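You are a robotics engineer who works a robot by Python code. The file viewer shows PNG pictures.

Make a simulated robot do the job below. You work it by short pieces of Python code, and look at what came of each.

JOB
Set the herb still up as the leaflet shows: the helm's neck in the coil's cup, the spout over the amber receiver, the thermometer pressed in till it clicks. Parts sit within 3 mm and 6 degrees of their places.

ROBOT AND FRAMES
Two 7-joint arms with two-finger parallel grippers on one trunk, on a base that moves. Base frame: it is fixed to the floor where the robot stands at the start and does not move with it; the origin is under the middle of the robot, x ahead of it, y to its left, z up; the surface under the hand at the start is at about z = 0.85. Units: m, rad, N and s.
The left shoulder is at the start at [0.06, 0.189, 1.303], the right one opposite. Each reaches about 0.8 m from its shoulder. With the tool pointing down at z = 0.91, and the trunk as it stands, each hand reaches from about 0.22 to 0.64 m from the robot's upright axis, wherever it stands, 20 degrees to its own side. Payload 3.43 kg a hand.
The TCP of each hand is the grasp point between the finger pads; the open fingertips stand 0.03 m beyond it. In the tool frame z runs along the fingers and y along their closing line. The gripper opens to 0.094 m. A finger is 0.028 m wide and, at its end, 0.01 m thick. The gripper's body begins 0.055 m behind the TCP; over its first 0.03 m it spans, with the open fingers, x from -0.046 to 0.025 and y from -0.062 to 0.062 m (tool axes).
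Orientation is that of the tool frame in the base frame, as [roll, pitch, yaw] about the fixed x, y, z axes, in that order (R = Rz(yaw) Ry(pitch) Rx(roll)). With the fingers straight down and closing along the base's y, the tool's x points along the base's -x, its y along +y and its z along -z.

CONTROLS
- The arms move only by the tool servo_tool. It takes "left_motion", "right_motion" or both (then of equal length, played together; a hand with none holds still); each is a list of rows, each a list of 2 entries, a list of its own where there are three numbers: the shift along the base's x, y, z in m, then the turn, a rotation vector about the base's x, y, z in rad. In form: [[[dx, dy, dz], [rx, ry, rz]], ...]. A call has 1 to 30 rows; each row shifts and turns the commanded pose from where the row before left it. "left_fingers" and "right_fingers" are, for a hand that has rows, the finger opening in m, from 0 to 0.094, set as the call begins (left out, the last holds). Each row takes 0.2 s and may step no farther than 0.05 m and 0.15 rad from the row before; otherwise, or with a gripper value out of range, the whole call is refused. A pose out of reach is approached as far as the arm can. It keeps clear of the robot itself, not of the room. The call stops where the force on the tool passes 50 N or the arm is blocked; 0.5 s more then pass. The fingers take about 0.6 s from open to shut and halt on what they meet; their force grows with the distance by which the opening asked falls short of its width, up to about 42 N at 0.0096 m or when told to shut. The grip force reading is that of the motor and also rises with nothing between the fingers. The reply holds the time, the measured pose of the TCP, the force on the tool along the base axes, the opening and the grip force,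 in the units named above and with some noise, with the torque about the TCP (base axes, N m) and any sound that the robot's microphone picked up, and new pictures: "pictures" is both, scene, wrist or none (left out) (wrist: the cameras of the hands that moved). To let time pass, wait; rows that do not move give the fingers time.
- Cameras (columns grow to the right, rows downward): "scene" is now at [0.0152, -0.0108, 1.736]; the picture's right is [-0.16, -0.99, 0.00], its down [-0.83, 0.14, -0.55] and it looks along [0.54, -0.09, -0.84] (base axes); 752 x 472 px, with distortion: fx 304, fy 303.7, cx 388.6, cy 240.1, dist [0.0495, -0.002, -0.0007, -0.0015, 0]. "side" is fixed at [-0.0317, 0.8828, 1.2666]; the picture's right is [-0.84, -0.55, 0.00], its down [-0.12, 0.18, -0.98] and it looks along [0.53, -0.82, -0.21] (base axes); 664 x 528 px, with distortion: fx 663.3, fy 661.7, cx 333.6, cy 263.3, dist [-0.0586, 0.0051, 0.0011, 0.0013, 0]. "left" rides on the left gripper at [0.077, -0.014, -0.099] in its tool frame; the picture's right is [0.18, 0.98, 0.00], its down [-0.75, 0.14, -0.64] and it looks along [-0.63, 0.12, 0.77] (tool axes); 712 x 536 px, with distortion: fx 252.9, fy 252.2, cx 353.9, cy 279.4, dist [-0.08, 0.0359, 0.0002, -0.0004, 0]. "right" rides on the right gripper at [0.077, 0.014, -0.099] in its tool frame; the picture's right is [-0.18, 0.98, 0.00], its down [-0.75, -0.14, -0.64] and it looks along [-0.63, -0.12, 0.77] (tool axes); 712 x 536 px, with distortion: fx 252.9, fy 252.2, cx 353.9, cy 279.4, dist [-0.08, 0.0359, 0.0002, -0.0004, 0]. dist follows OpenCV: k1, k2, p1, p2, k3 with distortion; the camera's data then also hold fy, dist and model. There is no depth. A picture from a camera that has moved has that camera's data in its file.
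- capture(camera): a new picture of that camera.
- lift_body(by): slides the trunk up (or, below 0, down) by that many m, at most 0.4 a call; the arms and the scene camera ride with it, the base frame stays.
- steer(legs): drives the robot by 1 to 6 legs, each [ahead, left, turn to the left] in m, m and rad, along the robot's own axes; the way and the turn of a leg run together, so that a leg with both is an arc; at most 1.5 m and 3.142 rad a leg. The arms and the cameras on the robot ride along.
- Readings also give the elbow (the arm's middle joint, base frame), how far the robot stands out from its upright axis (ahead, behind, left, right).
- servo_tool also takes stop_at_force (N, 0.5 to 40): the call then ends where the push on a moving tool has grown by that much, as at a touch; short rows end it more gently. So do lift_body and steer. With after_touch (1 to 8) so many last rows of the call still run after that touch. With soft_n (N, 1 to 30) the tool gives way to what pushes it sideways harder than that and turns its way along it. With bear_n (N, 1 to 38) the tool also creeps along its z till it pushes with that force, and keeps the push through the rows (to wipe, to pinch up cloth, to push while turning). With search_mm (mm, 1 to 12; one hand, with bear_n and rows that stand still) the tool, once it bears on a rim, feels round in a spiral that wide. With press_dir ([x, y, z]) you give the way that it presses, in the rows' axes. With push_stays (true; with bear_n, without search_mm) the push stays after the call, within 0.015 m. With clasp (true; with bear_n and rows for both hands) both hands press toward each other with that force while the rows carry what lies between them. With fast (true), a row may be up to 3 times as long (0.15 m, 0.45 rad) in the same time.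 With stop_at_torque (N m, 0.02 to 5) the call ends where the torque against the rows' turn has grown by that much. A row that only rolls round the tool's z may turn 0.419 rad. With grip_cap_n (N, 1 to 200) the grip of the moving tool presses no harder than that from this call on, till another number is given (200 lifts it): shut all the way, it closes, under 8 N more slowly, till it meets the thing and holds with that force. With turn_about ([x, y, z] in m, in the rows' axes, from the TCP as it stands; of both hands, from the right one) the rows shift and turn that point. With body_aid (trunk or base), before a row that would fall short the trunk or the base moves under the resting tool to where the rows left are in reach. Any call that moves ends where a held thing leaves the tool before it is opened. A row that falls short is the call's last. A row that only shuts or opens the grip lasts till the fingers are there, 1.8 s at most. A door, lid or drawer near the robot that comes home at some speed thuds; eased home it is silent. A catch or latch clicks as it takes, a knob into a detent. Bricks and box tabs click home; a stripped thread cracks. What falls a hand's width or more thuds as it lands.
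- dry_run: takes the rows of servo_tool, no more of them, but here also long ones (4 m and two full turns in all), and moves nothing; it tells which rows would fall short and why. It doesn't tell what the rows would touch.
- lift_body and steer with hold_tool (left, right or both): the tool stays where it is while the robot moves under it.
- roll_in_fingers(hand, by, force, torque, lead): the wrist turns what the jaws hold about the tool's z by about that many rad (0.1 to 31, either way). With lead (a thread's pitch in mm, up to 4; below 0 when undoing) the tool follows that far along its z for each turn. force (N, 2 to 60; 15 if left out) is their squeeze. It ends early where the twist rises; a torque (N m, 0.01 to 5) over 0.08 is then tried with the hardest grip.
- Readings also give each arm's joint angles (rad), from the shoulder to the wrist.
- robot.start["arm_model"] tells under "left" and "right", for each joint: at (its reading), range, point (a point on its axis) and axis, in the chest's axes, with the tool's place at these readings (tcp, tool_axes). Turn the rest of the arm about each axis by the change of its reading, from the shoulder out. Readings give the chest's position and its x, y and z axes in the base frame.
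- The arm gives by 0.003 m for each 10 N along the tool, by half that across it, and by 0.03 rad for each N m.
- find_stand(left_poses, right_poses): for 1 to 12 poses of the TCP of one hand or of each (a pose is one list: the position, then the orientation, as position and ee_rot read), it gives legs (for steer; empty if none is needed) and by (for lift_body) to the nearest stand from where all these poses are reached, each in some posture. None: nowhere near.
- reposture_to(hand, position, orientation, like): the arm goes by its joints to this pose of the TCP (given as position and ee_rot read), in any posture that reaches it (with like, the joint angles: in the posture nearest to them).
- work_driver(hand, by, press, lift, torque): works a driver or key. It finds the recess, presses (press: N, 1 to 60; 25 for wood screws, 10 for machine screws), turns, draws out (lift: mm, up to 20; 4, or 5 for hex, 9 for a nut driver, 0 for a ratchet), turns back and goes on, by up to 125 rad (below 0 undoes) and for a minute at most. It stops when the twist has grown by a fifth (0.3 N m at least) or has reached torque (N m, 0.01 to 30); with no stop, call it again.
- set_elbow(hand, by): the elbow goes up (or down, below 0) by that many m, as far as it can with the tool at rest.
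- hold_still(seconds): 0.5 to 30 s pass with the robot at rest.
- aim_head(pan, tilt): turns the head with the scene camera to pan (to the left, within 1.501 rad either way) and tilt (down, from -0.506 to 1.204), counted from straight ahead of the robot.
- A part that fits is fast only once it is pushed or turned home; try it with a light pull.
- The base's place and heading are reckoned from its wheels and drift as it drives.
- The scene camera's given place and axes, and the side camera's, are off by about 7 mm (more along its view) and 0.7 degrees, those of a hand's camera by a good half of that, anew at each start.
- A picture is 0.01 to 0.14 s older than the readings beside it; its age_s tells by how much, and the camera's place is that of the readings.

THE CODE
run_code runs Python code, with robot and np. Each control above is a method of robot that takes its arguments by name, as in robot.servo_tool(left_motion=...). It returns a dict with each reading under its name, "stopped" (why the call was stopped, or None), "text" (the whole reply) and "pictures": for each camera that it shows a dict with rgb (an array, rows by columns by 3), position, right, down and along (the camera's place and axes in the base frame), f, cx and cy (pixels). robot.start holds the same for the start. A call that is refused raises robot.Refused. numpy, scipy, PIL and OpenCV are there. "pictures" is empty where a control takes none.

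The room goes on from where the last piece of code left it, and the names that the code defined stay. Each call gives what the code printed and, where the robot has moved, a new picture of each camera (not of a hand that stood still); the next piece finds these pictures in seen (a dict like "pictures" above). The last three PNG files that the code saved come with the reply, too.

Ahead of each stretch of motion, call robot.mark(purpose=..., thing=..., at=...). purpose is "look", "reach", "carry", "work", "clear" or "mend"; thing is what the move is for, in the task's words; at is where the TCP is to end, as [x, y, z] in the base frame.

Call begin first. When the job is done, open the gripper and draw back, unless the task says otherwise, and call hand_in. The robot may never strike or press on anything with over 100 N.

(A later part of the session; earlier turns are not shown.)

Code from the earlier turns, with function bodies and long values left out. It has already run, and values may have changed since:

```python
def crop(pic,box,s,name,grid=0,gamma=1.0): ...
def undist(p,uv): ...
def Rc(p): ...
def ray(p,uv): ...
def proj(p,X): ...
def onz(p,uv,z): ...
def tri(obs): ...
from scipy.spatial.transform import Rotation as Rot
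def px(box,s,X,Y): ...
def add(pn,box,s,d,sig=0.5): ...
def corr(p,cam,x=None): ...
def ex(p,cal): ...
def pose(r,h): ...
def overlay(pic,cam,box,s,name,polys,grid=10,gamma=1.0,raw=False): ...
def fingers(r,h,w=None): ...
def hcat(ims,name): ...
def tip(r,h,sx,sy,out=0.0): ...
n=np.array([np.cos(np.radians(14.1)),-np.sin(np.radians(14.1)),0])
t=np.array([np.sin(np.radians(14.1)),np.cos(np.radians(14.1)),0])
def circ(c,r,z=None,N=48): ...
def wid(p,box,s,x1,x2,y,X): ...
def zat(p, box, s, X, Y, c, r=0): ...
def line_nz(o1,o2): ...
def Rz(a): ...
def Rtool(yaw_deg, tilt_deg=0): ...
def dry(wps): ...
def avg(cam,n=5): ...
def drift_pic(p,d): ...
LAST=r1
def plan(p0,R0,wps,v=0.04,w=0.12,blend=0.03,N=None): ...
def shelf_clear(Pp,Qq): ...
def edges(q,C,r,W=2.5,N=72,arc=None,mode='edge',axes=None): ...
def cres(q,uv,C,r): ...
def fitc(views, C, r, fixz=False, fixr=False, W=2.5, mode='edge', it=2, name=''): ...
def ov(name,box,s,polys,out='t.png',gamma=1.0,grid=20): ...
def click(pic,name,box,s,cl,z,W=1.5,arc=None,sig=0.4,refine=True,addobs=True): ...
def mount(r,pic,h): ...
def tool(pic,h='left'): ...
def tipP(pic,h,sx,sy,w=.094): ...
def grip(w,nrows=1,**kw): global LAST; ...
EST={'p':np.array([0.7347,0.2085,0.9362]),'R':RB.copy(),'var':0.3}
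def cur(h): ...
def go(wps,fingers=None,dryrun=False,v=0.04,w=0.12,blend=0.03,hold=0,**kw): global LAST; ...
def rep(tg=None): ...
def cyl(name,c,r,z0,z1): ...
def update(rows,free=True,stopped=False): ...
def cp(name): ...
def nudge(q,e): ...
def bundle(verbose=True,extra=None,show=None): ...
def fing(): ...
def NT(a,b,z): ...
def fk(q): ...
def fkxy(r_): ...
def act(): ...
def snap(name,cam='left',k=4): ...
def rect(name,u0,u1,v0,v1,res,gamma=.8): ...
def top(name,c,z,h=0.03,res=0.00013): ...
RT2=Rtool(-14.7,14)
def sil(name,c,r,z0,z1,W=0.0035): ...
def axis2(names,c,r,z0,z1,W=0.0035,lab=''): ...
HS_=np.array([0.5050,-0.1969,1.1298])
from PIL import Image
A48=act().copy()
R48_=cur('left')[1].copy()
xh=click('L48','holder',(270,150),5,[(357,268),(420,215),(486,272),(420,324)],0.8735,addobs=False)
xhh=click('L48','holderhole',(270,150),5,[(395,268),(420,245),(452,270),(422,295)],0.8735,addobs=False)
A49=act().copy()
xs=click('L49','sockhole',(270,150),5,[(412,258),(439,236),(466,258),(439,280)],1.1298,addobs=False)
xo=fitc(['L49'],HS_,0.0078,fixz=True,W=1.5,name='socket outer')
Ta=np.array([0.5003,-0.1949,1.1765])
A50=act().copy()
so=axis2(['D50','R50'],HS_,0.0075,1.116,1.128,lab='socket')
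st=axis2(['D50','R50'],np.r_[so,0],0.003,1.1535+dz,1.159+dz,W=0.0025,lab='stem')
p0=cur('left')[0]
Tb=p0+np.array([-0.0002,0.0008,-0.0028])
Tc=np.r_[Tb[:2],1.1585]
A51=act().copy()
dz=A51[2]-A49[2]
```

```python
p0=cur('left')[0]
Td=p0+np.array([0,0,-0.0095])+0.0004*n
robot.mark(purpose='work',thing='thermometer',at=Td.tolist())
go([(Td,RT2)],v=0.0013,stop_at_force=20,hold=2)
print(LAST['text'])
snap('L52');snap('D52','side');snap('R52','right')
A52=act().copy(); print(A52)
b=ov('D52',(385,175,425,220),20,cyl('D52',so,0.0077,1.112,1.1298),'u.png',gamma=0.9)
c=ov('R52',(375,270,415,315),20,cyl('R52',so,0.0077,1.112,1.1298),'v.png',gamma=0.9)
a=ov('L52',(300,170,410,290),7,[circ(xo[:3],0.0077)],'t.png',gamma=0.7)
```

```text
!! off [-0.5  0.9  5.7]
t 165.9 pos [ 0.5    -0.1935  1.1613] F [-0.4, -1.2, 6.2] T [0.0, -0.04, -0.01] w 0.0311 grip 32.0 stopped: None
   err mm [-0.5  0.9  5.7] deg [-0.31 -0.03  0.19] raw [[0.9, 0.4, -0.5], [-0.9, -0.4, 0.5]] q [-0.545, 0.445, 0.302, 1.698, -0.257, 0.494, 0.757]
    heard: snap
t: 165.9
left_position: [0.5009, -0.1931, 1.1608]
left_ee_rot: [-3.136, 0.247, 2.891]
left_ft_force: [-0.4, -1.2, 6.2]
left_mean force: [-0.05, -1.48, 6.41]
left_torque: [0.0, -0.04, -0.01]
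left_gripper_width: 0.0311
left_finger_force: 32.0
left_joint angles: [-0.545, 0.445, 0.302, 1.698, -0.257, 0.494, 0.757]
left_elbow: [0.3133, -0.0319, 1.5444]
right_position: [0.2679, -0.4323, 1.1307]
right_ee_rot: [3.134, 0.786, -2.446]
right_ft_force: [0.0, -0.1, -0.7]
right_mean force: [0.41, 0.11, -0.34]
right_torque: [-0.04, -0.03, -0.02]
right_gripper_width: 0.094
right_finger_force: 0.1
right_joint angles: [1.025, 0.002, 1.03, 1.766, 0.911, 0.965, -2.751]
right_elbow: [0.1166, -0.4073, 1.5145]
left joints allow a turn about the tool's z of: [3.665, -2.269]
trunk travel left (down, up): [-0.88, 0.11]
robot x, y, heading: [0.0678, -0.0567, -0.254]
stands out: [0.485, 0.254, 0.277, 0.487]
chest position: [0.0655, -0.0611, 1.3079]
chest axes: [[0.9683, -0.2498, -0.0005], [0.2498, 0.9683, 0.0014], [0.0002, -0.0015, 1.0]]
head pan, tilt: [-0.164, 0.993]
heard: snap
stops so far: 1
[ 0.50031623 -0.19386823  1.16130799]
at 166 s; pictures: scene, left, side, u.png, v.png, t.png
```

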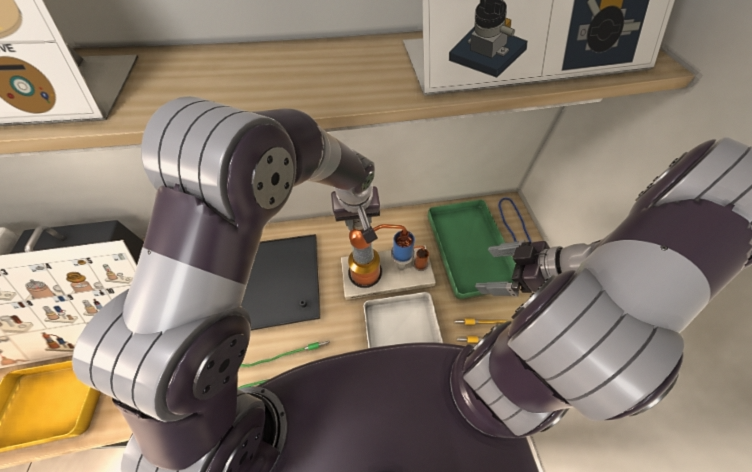

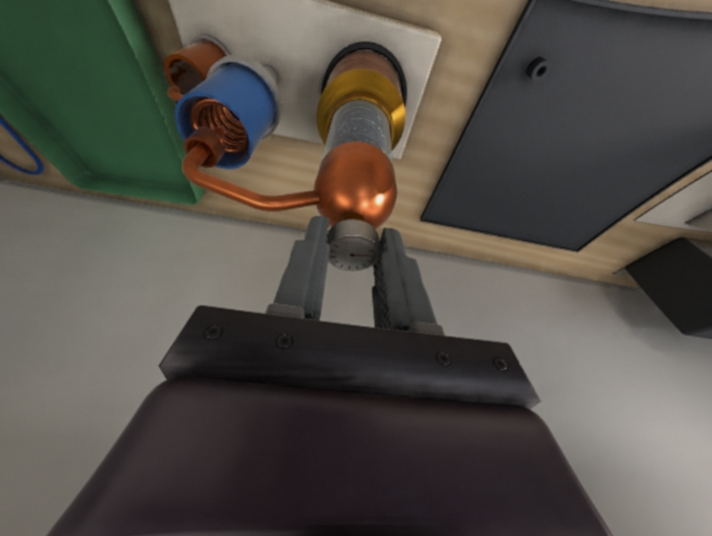

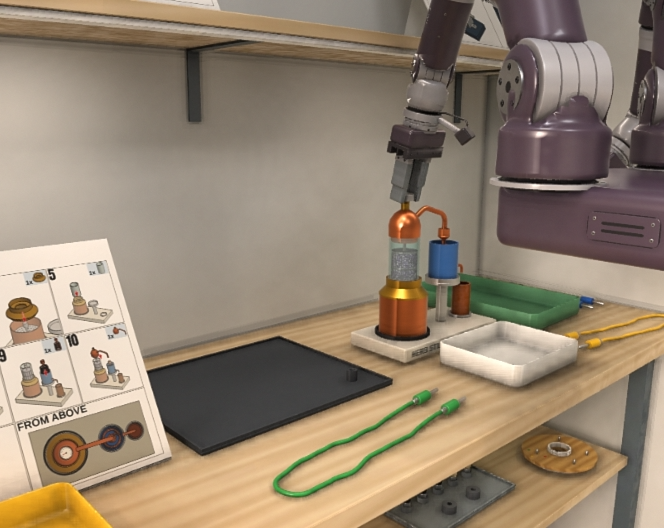

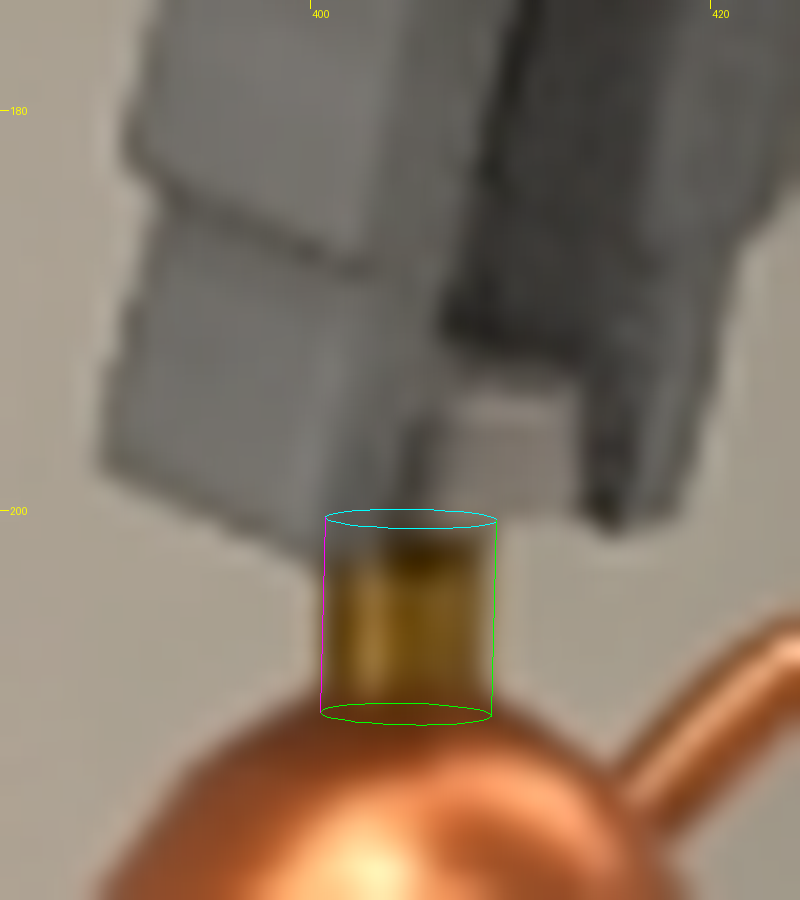

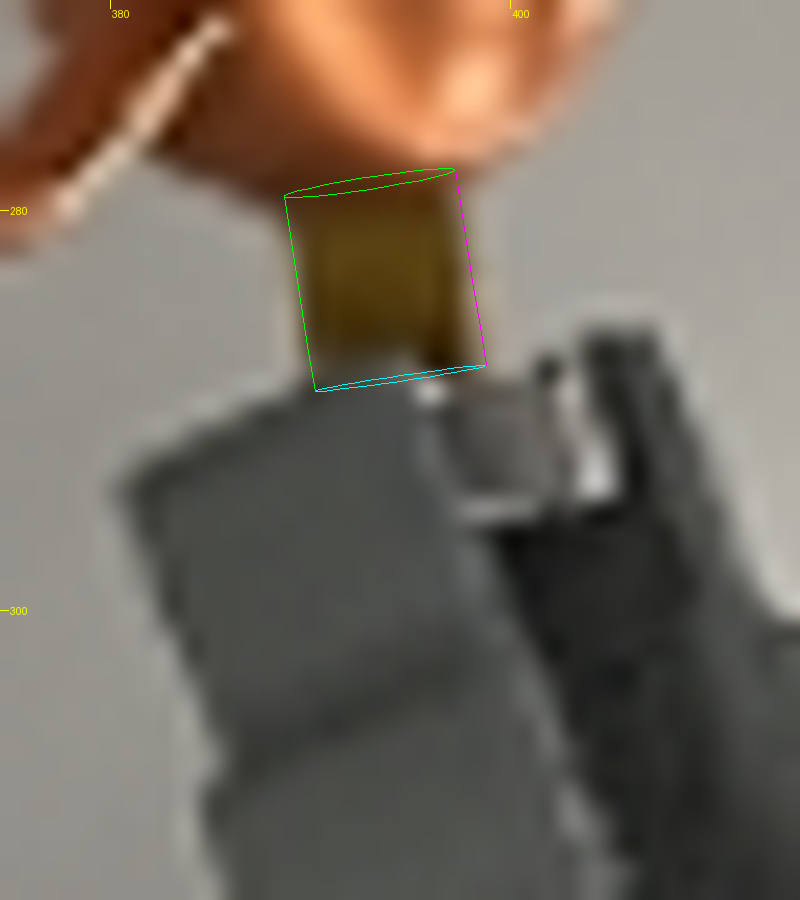

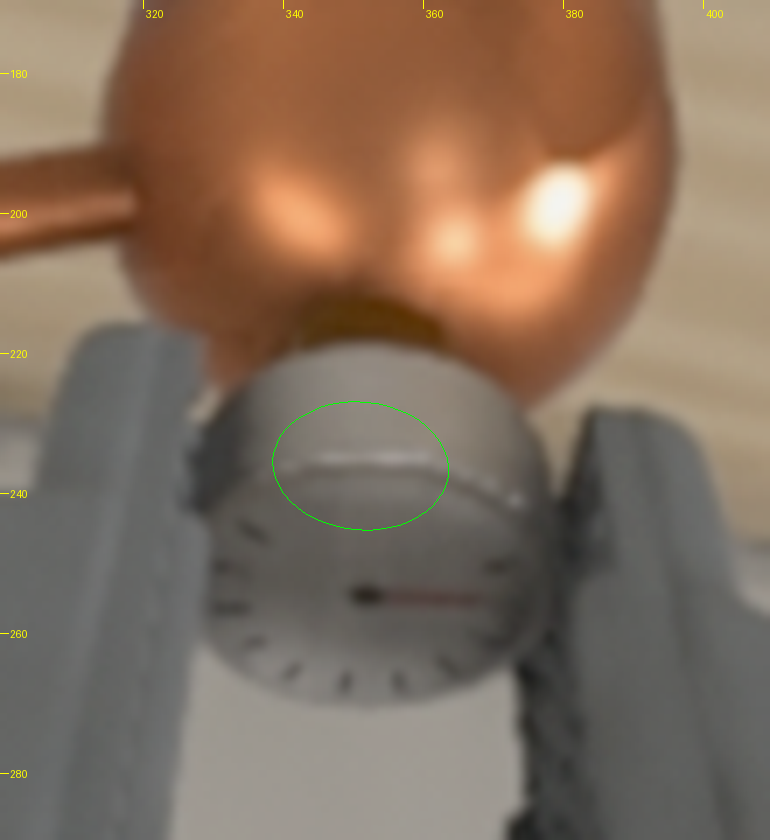

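```python
EST.update(p=Td.copy(),R=RT2.copy(),var=0.15)
Tp=np.array([0.5001,-0.1944,1.1632])
robot.mark(purpose='work',thing='thermometer',at=Tp.tolist())
go([(Tp,RT2)],v=0.0025,hold=2)
snap('L53');snap('D53','side');snap('R53','right')
A53=act().copy(); print(A53)
def cr(nm,box,s,g=0.9):
    im=Image.fromarray((255*(np.clip(cp(nm)['rgb'],0,255)/255)**g).astype(np.uint8)).crop(box); return im.resize((im.width*s,im.height*s),Image.BICUBIC)
hcat([cr(k,(383,180,455,260),7) for k in('D51','D52','D53')],'u.png')
hcat([cr(k,(330,230,420,310),6) for k in('R51','R52','R53')],'v.png')
hcat([cr(k,(300,130,410,280),5,0.7) for k in('L51','L52','L53')],'t.png')
```

```text
t 167.4 pos [ 0.5003 -0.1942  1.1633] F [0.1, 0.6, -0.6] T [0.01, 0.01, 0.06] w 0.0311 grip 31.5 stopped: None
   err mm [0.2 0.2 0.1] deg [-0.01  0.06  0.05] raw [[1.8, 0.9, -0.1], [0.5, 0.6, 0.9]] q [-0.543, 0.442, 0.297, 1.696, -0.251, 0.51, 0.75]
[ 0.50110832 -0.19344253  1.16344796]
at 167 s; pictures: scene, left, side, u.png, v.png, t.png
```

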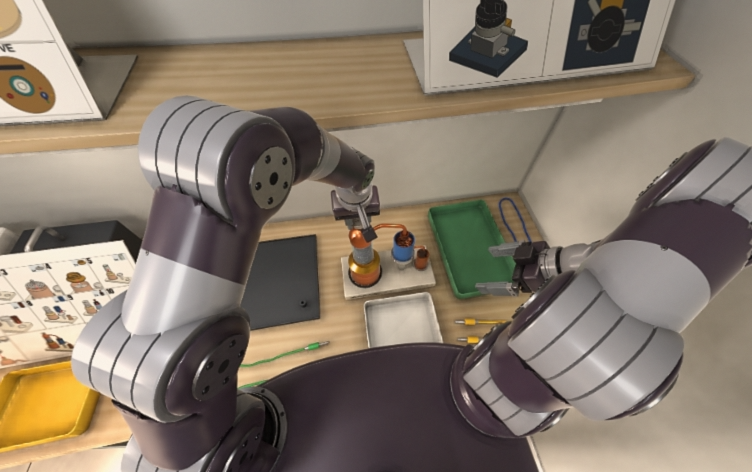

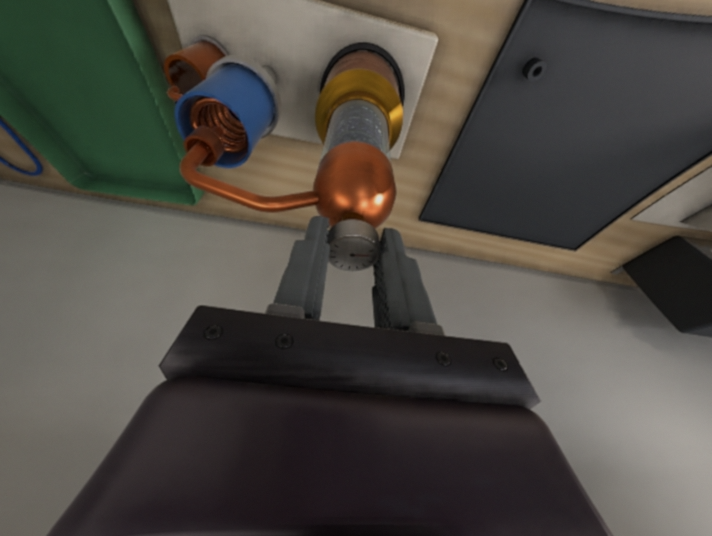

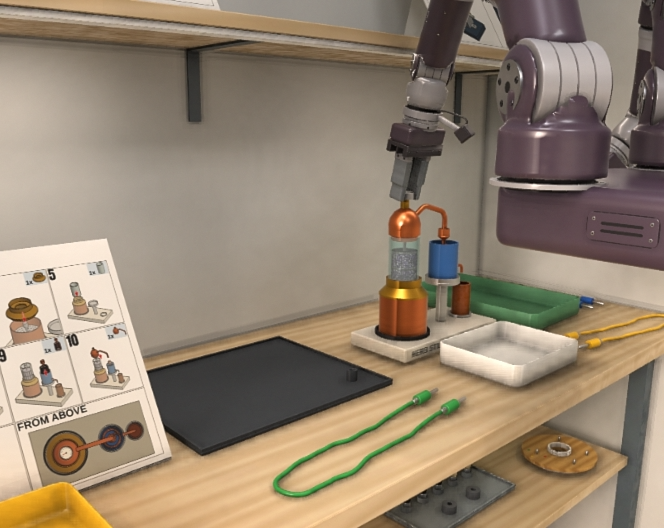

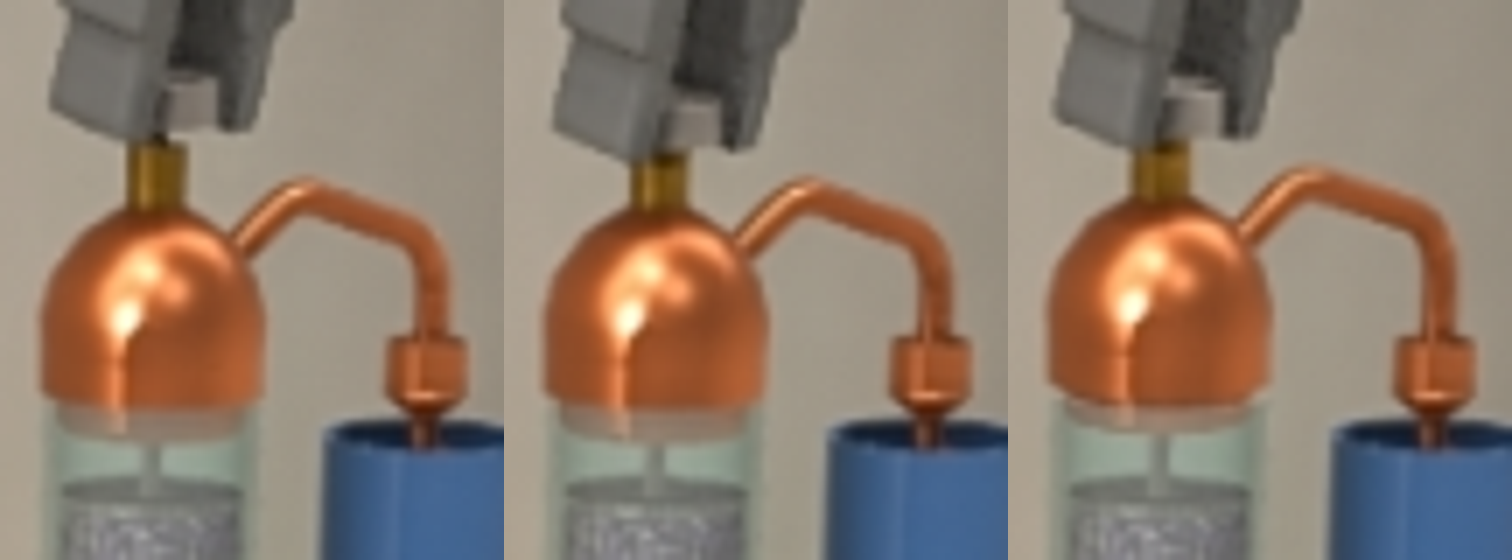

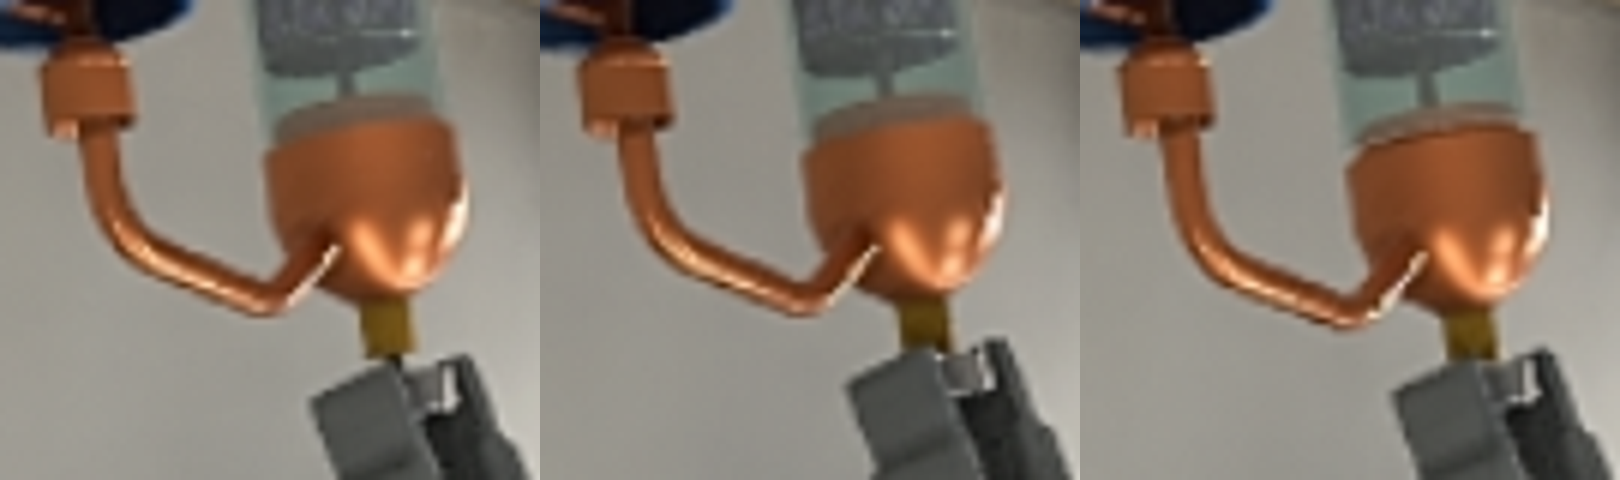

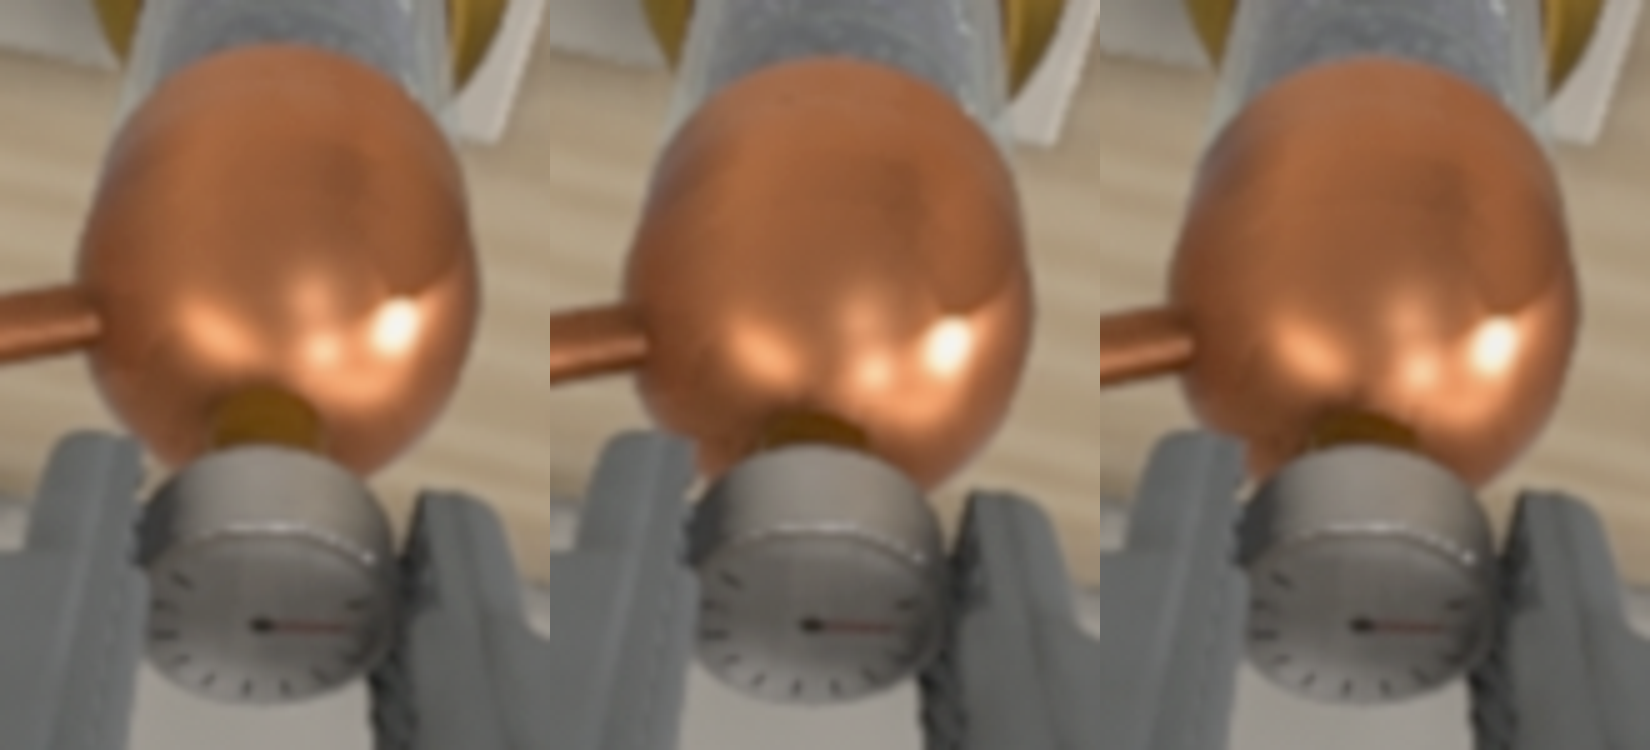

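```python
p0=cur('left')[0]
Te=np.array([0.5000,-0.1946,1.1580])
robot.mark(purpose='work',thing='thermometer',at=Te.tolist())
go([(Te,RT2)],v=0.0018,stop_at_force=4,hold=2)
snap('L54');snap('D54','side');snap('R54','right')
print(act())
hcat([cr(k,(383,180,455,260),7) for k in('D52','D53','D54')],'u.png')
hcat([cr(k,(330,230,420,310),6) for k in('R52','R53','R54')],'v.png')
```

```text
t 169.0 pos [ 0.5    -0.1945  1.1583] F [1.0, -2.2, 1.8] T [-0.01, 0.0, -0.01] w 0.0311 grip 31.0 stopped: None
   err mm [0.  0.1 0.3] deg [-0.05 -0.08 -0.09] raw [[0.4, 1.0, 1.9], [-0.2, -0.4, 1.5]] q [-0.546, 0.442, 0.305, 1.7, -0.265, 0.49, 0.759]
[ 0.50033013 -0.19421265  1.15900464]
at 169 s; pictures: scene, side, u.png, v.png
```

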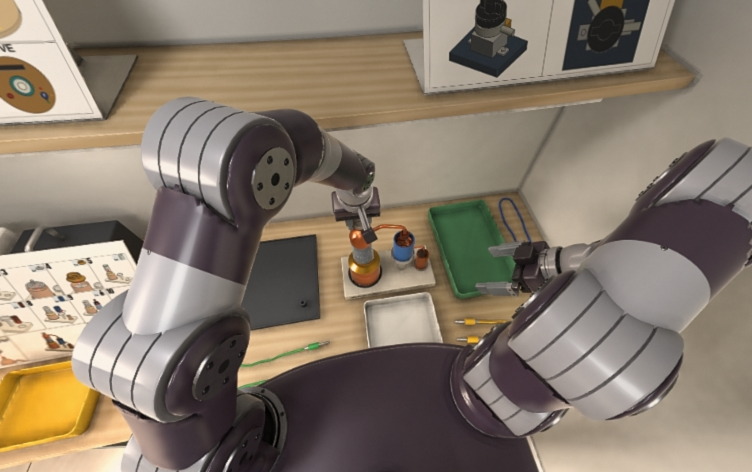

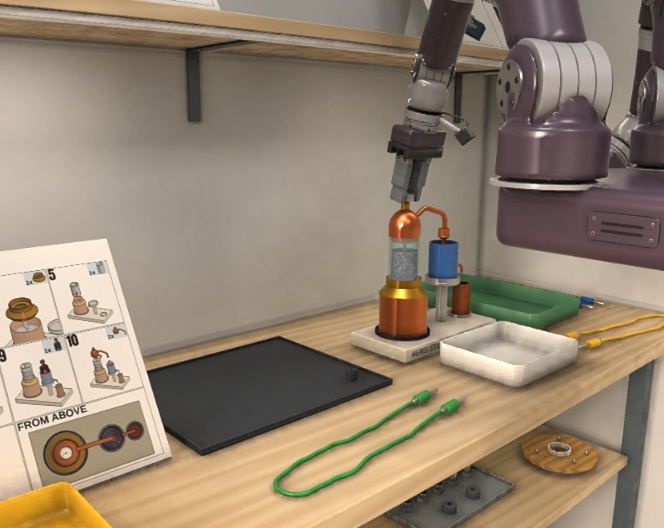

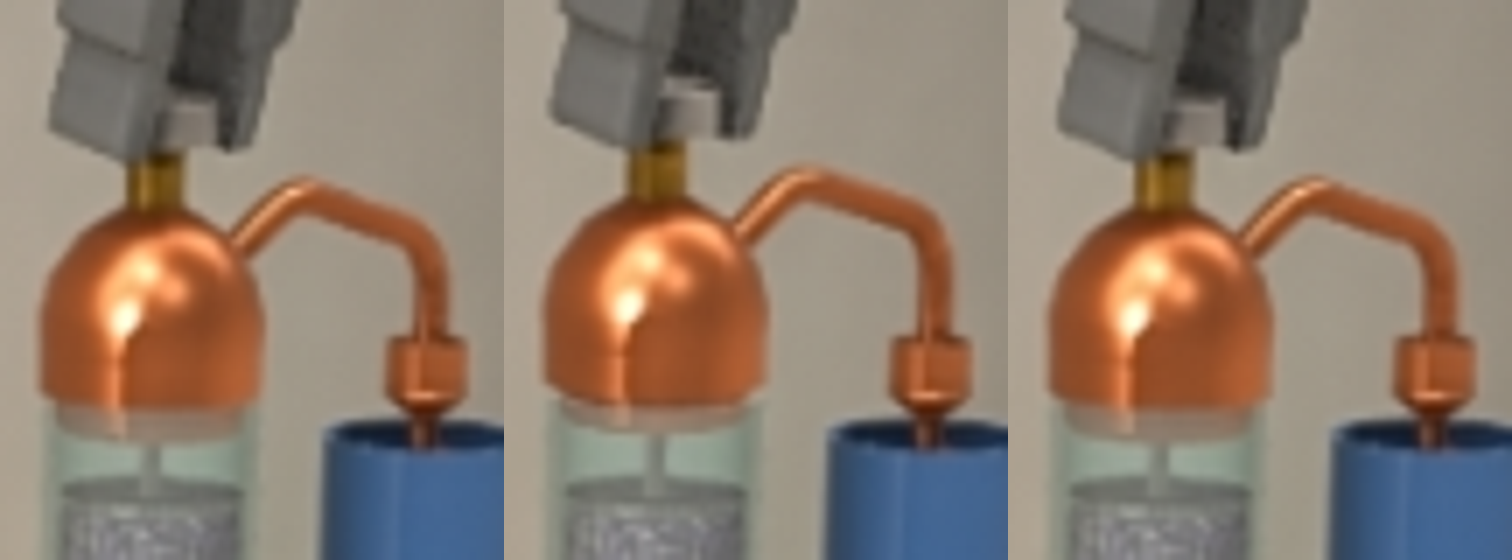

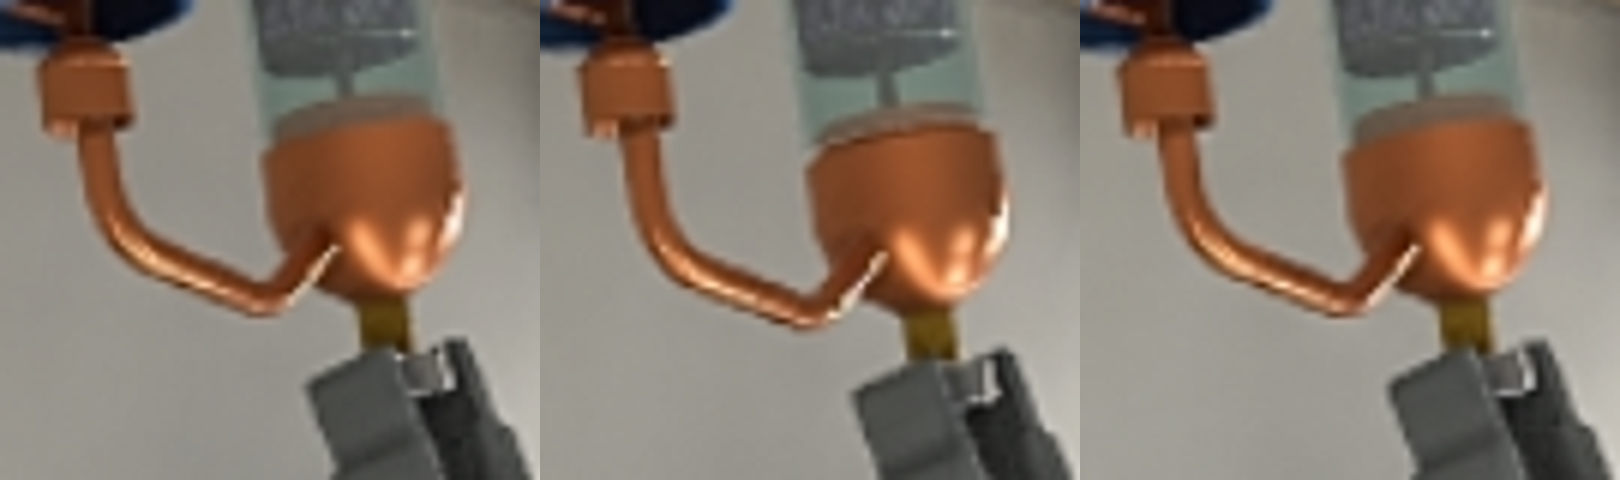

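```python
p0=cur('left')[0]
W1=p0+np.array([0,0,0.03])-0.012*n
W2=p0+np.array([0,0,0.04])-0.06*n+0.11*t
go([(W1,RT2),(W2,RT2)],v=0.025,blend=0.012,dryrun=True)
robot.mark(purpose='clear',thing='thermometer',at=W2.tolist())
grip(0.056)
go([(W1,RT2),(W2,RT2)],v=0.025,blend=0.012)
snap('L55');snap('D55','side');snap('R55','right');snap('S55','scene')
cr('D55',(345,175,500,365),6).save('u.png')
cr('R55',(255,85,430,315),5).rotate(180).save('v.png')
Image.fromarray(np.clip(cp('L55')['rgb'],0,255).astype(np.uint8)).resize((1424,1072),Image.LANCZOS).save('t.png')
```

```text
NOT RUN 8 rows; shelf 0.039 every row is in reach
t 169.6 pos [ 0.5    -0.1945  1.1583] F [1.0, 0.1, -0.2] T [0.03, 0.02, 0.01] w 0.056 grip 0.1 stopped: None
t 171.6 pos [ 0.4687 -0.073   1.1984] F [-0.9, 0.2, -0.6] T [0.02, -0.02, 0.0] w 0.056 grip 0.1 stopped: None
   err mm [0.1 0.2 0. ] deg [-0.09 -0.01  0.  ] raw [[1.1, 1.5, -0.4], [0.2, 0.6, 0.8]] q [-0.332, 0.086, 0.353, 2.077, -0.19, 0.396, 0.496]
at 172 s; pictures: scene, left, side, u.png, v.png, t.png
```

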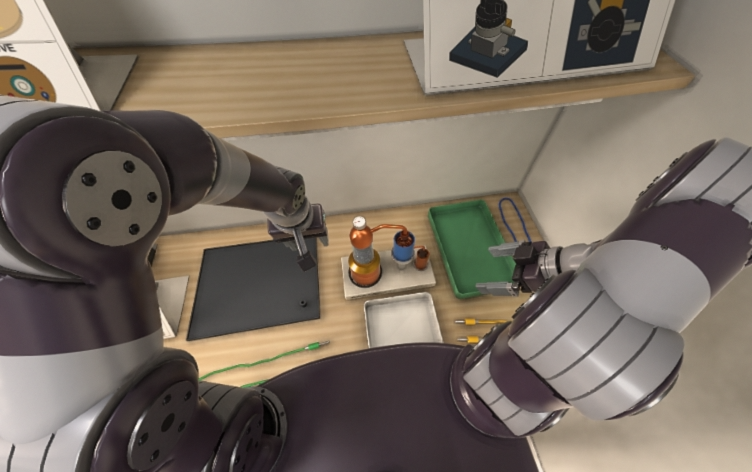

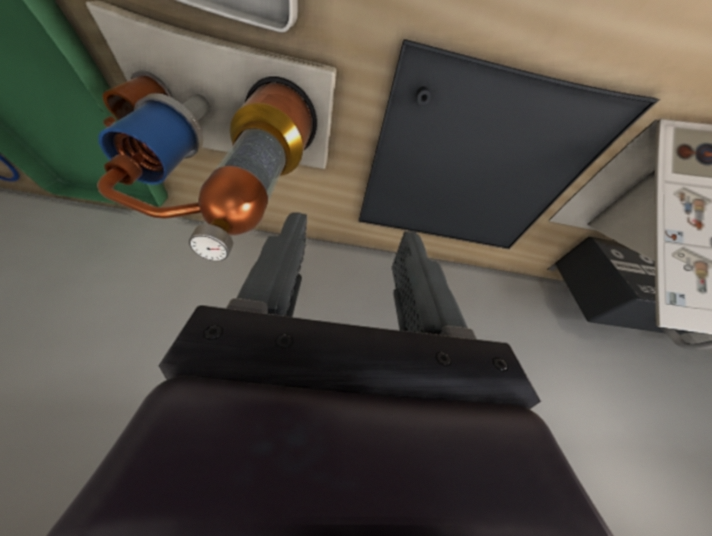

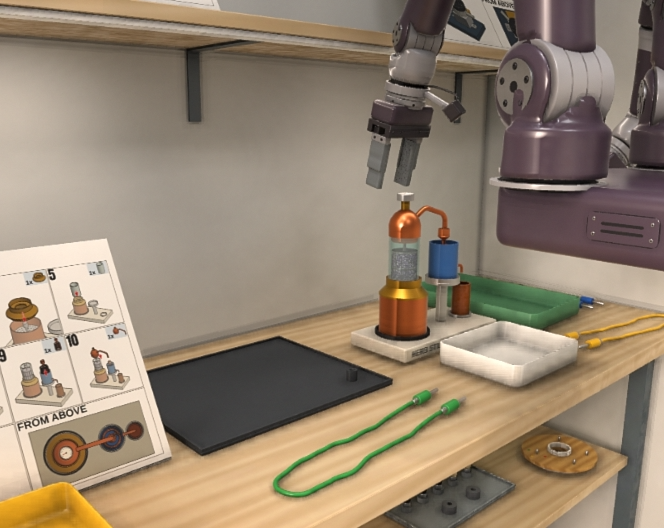

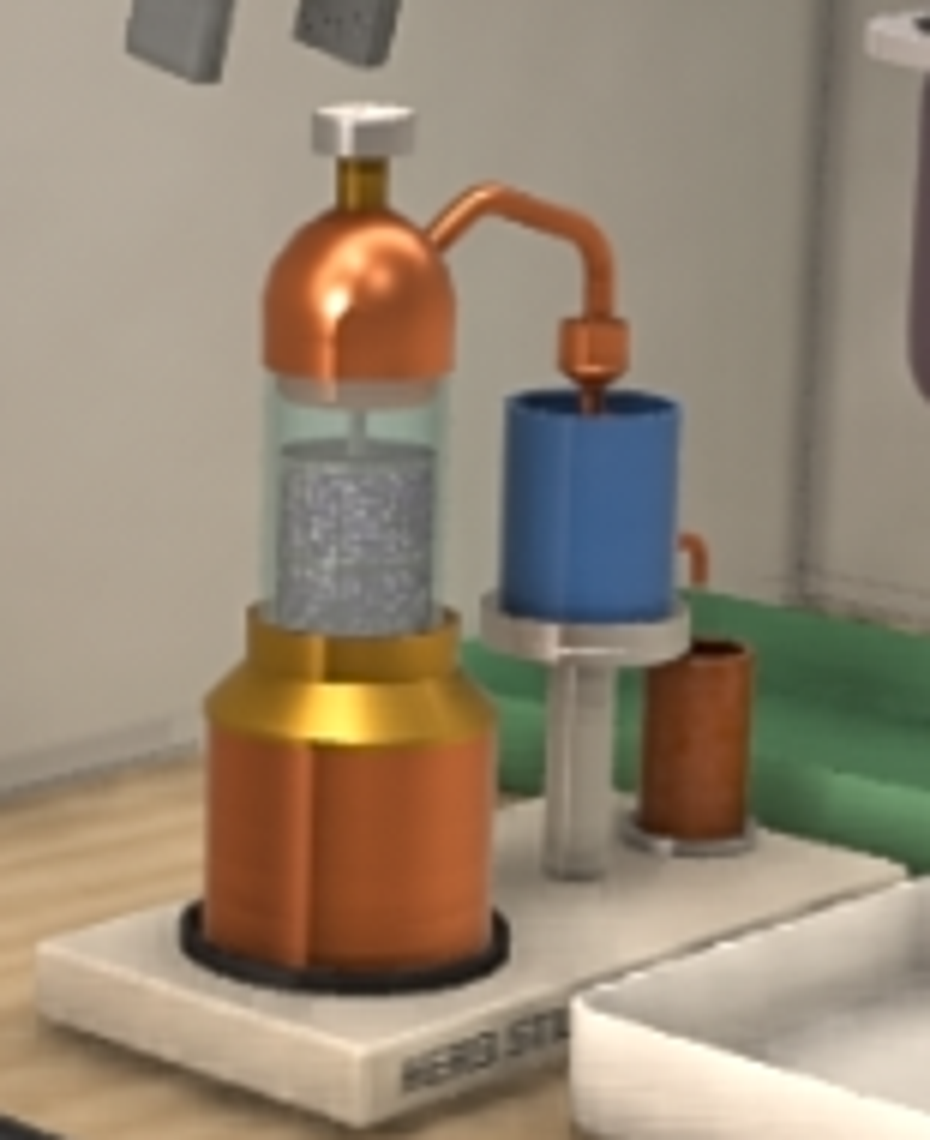

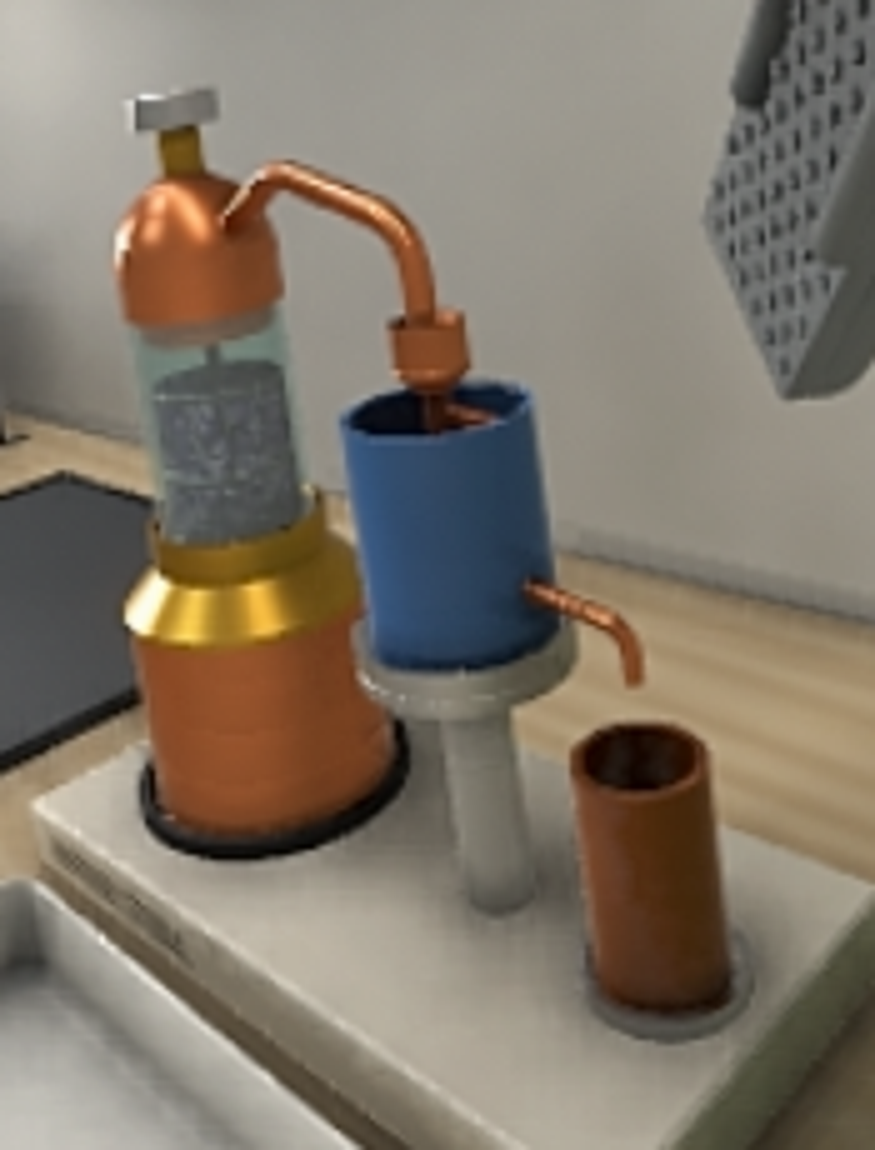

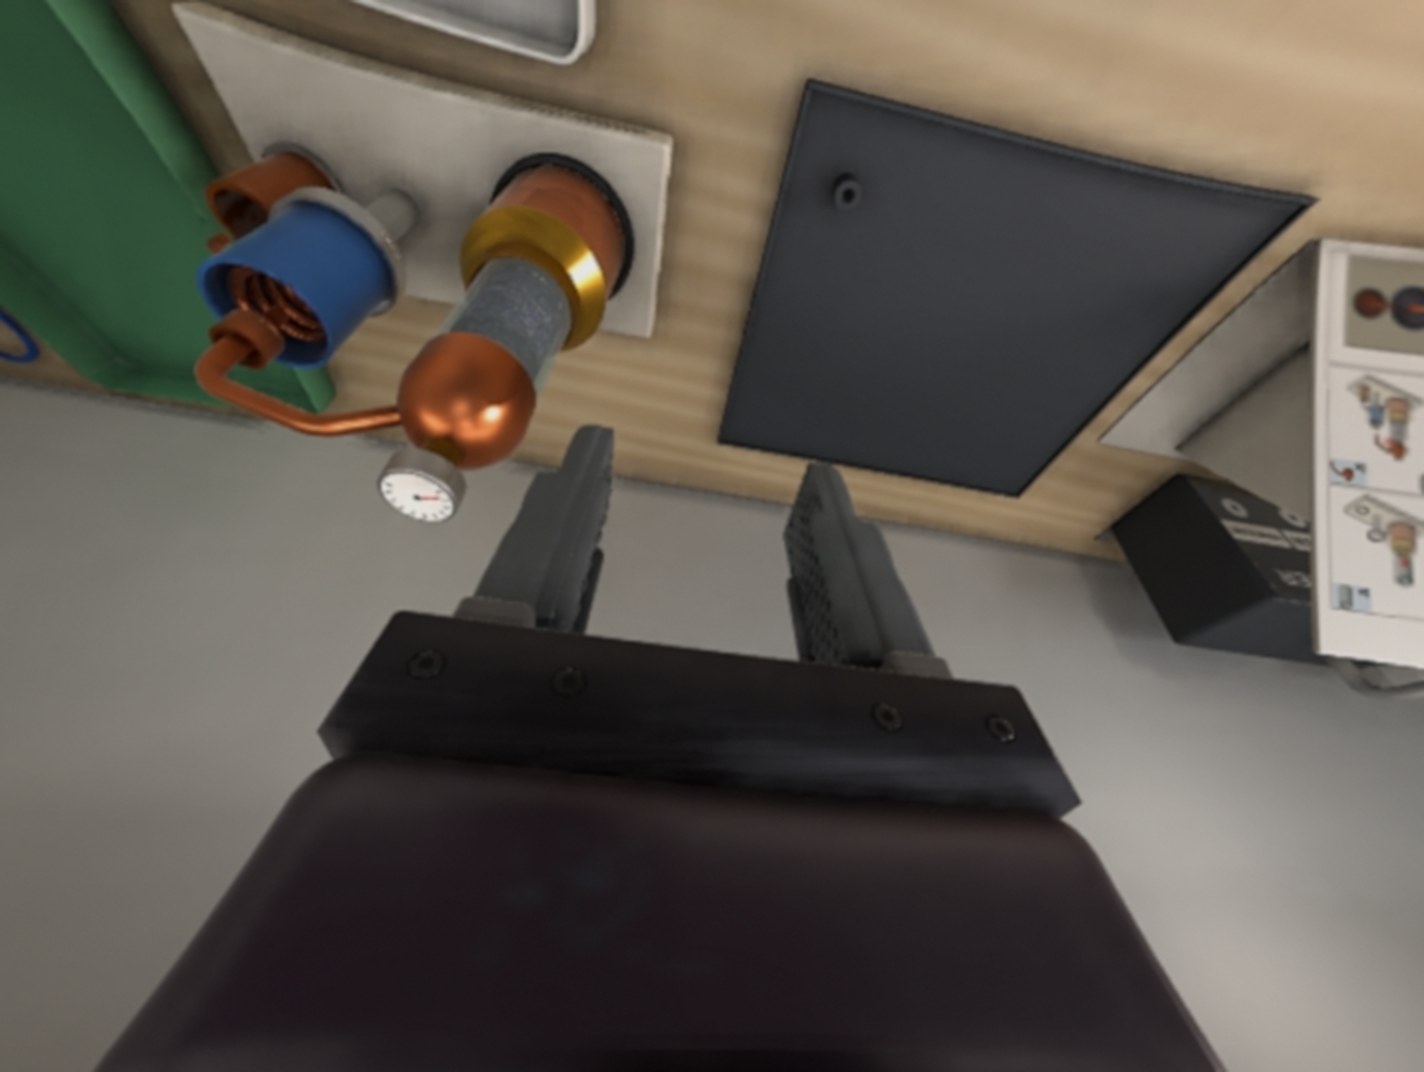

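```python
parts=[('boiler',0.045,0.895,0.94),('glass',0.029,1.03,1.05),('helm',0.029,1.068,1.08),('socket',0.0075,1.116,1.126)]
for lab,r,z0,z1 in parts:
    for k in('49','55'): axis2(['D'+k,'R'+k],np.array([0.505,-0.196,0]),r,z0,z1,lab=lab+' '+k)
axis2(['D55','R55'],np.array([0.505,-0.196,0]),0.016,1.133,1.140,lab='dial 55')
d=np.abs(cp('D55')['rgb'].astype(float)-cp('D49')['rgb'].astype(float)).max(2)
Image.fromarray(np.clip(d*5,0,255).astype(np.uint8)).crop((345,175,500,365)).resize((775,950),Image.BICUBIC).save('u.png')
hcat([Image.fromarray(robot.start['pictures']['side']['rgb']),Image.fromarray(np.clip(cp('D55')['rgb'],0,255).astype(np.uint8))],'t.png')
```

```text
boiler 49 [ 0.5041 -0.1957] widths [np.float64(0.0881), np.float64(0.0894)]
boiler 55 [ 0.5042 -0.1957] widths [np.float64(0.088), np.float64(0.0889)]
glass 49 [ 0.5051 -0.1954] widths [np.float64(0.0549), np.float64(0.0535)]
glass 55 [ 0.5053 -0.1952] widths [np.float64(0.0548), np.float64(0.0533)]
helm 49 [ 0.505 -0.196] widths [np.float64(0.0581), np.float64(0.0582)]
helm 55 [ 0.5055 -0.1968] widths [np.float64(0.058), np.float64(0.0581)]
socket 49 [ 0.5051 -0.1959] widths [np.float64(0.0158), np.float64(0.0151)]
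socket 55 [ 0.5056 -0.1964] widths [np.float64(0.0155), np.float64(0.0148)]
dial 55 [ 0.506  -0.1971] widths [np.float64(0.031), np.float64(0.0299)]
at 172 s; pictures: u.png, t.png
```

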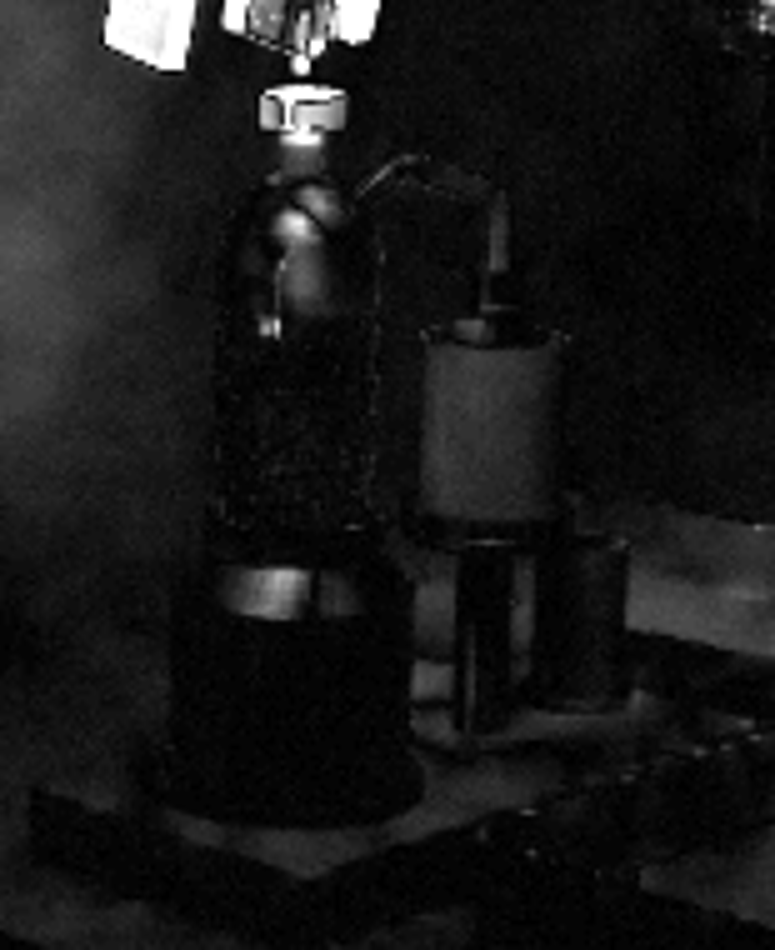

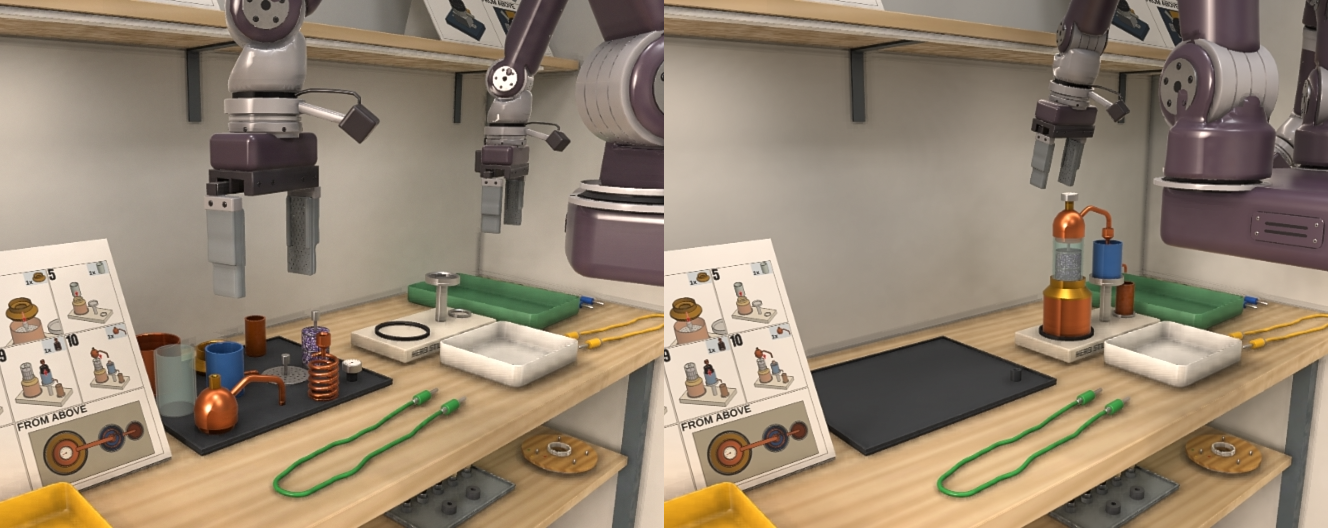

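Request:
hand_in()

```text
Handed in.
```

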